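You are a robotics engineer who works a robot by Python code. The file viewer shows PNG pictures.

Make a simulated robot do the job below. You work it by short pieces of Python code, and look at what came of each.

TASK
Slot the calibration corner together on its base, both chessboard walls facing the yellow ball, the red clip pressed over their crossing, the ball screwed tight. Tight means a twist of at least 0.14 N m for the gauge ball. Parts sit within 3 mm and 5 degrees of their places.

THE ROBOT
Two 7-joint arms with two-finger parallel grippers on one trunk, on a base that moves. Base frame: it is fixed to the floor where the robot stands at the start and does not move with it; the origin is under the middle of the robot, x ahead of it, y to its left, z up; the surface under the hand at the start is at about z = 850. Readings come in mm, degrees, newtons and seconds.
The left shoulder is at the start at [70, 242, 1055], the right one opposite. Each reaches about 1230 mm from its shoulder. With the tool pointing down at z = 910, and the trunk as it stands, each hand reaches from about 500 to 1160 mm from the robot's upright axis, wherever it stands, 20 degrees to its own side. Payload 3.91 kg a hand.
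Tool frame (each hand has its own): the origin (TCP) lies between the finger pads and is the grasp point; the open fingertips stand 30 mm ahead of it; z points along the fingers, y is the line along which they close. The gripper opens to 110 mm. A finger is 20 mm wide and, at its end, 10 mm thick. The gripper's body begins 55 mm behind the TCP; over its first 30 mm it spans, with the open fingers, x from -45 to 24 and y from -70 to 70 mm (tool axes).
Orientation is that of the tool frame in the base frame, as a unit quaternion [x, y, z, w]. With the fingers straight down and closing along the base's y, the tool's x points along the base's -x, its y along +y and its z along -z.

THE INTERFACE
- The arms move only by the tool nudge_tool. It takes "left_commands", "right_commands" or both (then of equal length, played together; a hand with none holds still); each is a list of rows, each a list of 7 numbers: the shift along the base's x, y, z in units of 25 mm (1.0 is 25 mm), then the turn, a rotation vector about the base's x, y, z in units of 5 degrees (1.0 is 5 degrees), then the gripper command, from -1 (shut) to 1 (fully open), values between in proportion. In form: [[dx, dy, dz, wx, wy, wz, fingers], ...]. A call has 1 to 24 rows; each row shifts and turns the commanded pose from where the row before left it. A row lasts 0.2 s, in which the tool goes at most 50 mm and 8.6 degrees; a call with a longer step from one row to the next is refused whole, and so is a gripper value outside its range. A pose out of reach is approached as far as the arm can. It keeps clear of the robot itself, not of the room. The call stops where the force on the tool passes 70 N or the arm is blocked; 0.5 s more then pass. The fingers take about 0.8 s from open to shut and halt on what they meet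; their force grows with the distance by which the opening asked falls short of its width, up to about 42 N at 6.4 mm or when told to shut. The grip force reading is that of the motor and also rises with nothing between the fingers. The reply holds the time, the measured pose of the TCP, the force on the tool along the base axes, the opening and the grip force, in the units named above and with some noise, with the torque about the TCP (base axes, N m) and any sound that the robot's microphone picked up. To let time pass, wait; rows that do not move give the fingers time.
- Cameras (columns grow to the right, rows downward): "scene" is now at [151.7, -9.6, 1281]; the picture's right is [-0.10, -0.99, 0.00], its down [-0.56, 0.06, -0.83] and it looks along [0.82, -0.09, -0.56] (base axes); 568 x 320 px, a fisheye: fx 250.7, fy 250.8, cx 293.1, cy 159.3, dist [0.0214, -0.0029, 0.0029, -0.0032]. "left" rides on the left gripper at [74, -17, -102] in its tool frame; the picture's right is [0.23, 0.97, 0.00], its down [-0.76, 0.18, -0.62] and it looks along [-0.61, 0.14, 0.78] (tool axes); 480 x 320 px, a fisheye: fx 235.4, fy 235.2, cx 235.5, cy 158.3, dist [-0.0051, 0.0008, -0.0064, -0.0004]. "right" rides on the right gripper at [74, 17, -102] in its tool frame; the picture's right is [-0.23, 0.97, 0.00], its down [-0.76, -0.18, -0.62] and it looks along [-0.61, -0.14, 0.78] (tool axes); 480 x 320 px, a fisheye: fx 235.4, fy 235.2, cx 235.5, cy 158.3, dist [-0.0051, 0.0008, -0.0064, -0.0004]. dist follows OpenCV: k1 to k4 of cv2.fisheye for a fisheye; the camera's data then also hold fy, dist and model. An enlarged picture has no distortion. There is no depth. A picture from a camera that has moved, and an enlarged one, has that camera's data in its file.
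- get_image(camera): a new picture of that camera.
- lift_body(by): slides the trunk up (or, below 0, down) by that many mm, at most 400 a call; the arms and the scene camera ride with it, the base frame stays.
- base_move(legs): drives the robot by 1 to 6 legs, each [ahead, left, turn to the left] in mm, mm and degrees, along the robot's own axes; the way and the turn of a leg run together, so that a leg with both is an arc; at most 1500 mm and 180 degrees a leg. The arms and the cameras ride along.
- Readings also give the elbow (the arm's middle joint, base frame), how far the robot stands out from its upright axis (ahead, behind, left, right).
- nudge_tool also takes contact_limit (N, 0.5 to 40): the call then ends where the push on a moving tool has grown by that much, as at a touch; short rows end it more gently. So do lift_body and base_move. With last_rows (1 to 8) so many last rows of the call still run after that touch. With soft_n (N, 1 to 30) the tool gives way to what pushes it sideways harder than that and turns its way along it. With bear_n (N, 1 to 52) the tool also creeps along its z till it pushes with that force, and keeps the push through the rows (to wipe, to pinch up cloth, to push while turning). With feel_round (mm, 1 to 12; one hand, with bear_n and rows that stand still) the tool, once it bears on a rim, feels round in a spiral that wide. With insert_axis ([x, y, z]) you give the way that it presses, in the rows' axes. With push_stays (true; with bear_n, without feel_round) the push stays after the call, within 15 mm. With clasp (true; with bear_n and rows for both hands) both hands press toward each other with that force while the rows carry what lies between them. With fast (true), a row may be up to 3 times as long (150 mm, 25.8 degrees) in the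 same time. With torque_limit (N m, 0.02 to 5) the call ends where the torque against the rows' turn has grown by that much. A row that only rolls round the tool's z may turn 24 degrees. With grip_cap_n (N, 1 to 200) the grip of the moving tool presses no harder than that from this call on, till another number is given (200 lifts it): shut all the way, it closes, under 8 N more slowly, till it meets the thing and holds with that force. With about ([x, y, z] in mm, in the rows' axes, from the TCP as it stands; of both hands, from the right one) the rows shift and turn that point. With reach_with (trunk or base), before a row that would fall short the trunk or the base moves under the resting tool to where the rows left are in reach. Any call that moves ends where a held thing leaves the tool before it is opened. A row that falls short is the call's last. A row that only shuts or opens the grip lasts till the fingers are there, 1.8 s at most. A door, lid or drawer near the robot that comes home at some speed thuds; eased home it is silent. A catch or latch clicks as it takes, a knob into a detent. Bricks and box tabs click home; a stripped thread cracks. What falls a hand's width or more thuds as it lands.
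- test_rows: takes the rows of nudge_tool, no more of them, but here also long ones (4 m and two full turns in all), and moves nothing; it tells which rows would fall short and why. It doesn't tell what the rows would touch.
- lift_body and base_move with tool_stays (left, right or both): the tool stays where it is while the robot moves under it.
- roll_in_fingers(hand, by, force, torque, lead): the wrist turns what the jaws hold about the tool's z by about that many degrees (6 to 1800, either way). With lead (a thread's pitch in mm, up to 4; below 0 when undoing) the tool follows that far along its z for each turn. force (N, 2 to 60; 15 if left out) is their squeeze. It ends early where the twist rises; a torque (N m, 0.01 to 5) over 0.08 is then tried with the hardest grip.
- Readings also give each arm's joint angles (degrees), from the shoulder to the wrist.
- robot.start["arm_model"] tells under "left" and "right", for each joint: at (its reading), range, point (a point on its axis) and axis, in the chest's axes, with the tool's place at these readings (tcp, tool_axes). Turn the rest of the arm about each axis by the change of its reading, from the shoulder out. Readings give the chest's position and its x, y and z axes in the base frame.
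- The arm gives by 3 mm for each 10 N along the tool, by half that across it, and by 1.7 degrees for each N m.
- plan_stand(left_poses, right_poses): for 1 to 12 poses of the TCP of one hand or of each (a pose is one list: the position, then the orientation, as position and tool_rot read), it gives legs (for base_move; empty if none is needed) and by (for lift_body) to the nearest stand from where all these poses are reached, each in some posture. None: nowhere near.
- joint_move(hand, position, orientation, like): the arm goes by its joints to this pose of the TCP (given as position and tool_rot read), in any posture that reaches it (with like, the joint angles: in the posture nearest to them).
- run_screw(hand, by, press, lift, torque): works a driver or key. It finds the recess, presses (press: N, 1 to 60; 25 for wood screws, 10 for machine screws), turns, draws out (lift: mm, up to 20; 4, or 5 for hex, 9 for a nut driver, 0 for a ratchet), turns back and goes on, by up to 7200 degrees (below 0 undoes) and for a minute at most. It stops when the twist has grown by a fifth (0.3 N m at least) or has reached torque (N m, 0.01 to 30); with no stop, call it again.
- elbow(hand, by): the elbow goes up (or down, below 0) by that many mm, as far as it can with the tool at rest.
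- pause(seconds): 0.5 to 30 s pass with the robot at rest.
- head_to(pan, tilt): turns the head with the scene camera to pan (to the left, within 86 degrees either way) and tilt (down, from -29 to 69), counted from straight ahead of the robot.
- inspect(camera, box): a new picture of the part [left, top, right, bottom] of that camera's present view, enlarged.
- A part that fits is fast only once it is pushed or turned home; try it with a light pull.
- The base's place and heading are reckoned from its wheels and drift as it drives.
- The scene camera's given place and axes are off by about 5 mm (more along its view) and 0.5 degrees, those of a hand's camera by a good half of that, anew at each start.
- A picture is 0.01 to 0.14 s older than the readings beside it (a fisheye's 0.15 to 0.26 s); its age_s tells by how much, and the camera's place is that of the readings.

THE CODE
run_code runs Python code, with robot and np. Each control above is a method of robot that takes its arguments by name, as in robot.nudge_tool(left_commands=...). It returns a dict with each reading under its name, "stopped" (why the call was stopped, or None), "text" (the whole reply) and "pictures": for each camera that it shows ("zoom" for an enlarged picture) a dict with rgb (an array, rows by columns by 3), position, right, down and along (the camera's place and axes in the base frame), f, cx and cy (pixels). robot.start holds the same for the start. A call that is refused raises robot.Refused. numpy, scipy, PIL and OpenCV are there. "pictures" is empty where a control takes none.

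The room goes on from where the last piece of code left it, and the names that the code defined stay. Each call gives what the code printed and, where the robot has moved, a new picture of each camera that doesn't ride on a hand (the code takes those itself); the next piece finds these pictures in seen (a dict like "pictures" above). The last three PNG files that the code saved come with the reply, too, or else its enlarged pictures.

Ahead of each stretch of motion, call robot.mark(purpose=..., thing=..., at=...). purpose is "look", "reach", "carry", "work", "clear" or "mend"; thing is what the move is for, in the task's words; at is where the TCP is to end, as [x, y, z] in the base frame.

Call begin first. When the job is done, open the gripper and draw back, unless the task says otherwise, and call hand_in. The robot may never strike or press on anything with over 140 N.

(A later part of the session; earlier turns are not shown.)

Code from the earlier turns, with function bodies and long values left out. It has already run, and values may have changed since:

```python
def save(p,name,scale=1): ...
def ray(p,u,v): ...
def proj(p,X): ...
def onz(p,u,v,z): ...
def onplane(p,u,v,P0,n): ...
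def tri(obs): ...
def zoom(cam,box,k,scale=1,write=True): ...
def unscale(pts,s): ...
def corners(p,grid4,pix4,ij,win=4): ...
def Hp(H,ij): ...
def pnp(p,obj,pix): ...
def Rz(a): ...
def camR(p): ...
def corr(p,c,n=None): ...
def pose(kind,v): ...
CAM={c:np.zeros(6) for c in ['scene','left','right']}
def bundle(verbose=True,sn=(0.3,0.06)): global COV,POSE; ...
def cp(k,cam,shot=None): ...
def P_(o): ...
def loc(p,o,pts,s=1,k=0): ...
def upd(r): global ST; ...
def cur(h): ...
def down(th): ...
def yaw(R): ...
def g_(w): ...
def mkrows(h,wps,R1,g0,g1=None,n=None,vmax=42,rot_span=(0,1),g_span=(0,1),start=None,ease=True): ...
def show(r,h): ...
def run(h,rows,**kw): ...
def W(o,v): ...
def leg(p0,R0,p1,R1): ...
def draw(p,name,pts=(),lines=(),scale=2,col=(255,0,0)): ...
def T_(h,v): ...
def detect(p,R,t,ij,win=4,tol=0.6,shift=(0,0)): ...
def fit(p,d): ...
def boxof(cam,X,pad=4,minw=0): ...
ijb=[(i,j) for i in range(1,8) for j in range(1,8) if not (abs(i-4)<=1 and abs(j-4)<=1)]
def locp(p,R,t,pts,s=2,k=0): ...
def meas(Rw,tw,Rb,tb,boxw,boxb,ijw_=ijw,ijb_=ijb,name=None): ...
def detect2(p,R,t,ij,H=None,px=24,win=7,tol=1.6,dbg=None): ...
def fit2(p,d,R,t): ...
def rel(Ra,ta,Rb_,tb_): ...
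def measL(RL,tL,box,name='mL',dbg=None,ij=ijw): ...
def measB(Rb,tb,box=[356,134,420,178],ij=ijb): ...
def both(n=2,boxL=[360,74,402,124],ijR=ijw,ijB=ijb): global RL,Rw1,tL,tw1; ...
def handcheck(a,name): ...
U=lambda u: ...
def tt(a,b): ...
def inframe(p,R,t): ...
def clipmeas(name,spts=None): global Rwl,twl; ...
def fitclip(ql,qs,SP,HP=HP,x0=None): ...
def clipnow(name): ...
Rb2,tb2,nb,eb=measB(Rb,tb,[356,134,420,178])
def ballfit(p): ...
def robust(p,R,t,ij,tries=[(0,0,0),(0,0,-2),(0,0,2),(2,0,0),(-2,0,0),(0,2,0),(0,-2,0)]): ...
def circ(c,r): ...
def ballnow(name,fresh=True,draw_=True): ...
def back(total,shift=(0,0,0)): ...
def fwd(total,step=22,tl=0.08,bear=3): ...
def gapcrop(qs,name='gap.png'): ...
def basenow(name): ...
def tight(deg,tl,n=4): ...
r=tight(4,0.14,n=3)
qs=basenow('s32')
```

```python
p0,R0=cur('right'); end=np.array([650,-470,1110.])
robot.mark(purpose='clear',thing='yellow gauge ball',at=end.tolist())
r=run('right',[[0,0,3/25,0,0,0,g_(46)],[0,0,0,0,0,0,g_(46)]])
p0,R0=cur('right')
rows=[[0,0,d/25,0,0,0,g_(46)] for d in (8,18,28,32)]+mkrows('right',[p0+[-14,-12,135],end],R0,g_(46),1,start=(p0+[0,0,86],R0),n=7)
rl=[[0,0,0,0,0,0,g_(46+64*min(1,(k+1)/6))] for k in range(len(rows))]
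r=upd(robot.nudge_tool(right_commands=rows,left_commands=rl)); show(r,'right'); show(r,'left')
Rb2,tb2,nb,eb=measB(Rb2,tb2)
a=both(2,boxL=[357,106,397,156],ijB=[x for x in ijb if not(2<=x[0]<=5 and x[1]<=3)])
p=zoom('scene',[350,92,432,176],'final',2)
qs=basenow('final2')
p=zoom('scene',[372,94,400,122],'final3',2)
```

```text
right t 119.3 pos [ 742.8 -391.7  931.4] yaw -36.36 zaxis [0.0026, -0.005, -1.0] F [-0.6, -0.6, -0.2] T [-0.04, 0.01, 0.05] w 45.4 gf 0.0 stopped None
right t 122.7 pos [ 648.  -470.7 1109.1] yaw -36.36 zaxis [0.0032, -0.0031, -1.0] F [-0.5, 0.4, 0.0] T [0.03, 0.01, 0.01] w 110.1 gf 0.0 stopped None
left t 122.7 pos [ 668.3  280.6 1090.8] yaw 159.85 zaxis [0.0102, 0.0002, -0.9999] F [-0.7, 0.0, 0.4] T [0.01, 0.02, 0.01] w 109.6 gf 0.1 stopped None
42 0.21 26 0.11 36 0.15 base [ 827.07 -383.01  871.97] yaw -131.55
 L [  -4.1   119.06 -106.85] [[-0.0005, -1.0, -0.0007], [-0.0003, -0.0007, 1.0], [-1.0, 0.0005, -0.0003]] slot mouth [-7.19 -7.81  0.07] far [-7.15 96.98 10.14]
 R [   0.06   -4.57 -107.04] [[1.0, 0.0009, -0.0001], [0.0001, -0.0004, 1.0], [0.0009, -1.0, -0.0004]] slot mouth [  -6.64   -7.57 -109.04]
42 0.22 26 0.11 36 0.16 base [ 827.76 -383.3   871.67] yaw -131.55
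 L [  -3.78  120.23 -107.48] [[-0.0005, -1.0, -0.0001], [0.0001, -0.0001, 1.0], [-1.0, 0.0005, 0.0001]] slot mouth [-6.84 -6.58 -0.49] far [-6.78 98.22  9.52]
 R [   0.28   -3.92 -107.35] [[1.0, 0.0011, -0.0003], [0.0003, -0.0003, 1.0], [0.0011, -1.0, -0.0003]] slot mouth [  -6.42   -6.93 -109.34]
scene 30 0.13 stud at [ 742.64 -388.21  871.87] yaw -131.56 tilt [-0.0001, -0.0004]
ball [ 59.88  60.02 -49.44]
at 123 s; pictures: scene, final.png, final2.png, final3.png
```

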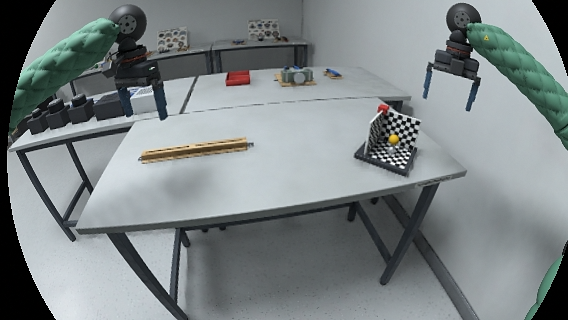

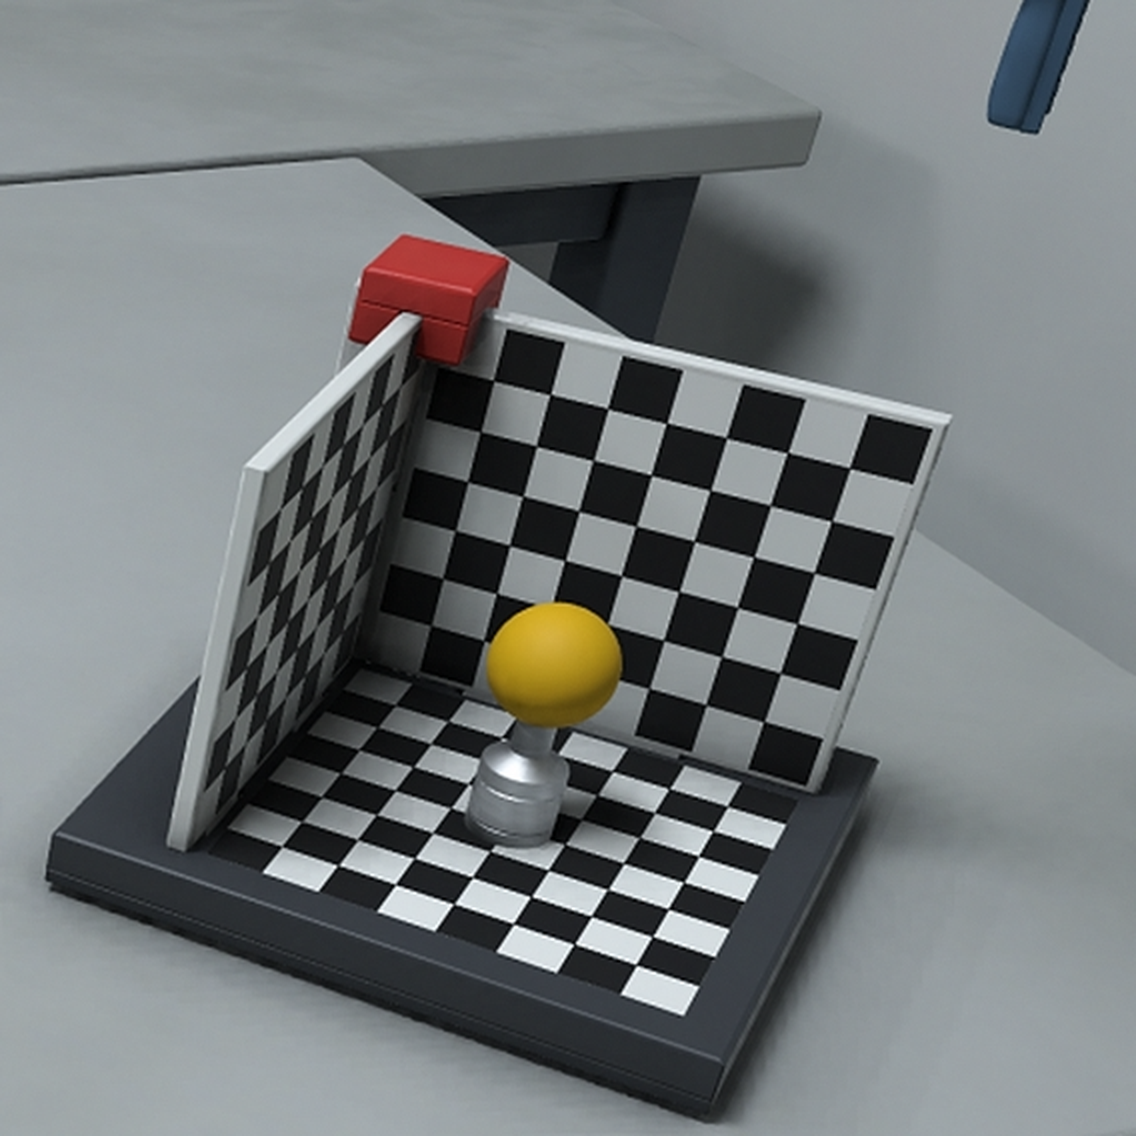

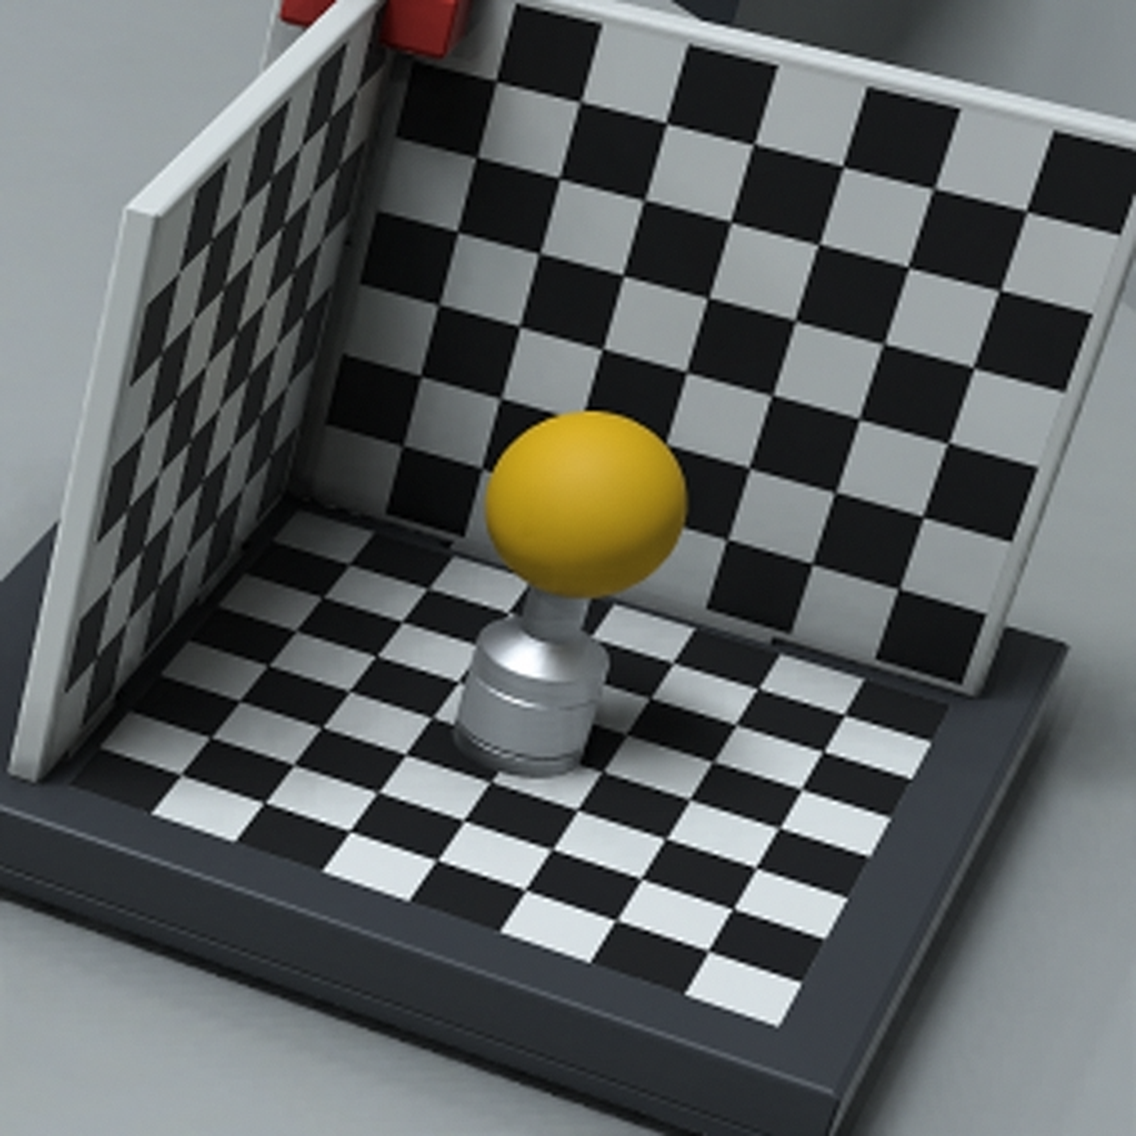

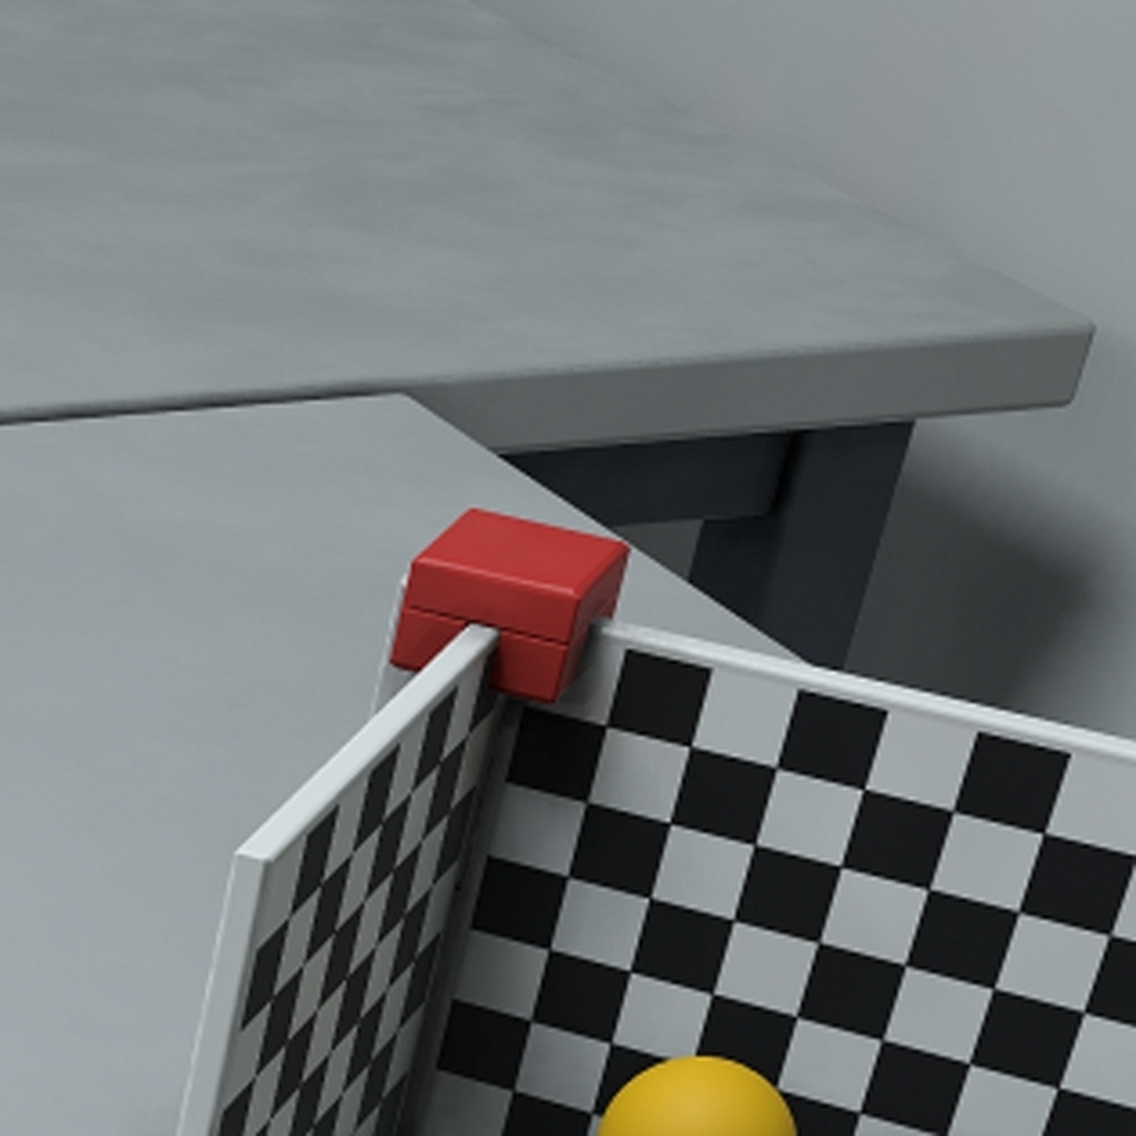

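Request:
hand_in()

```text
Handed in.
```

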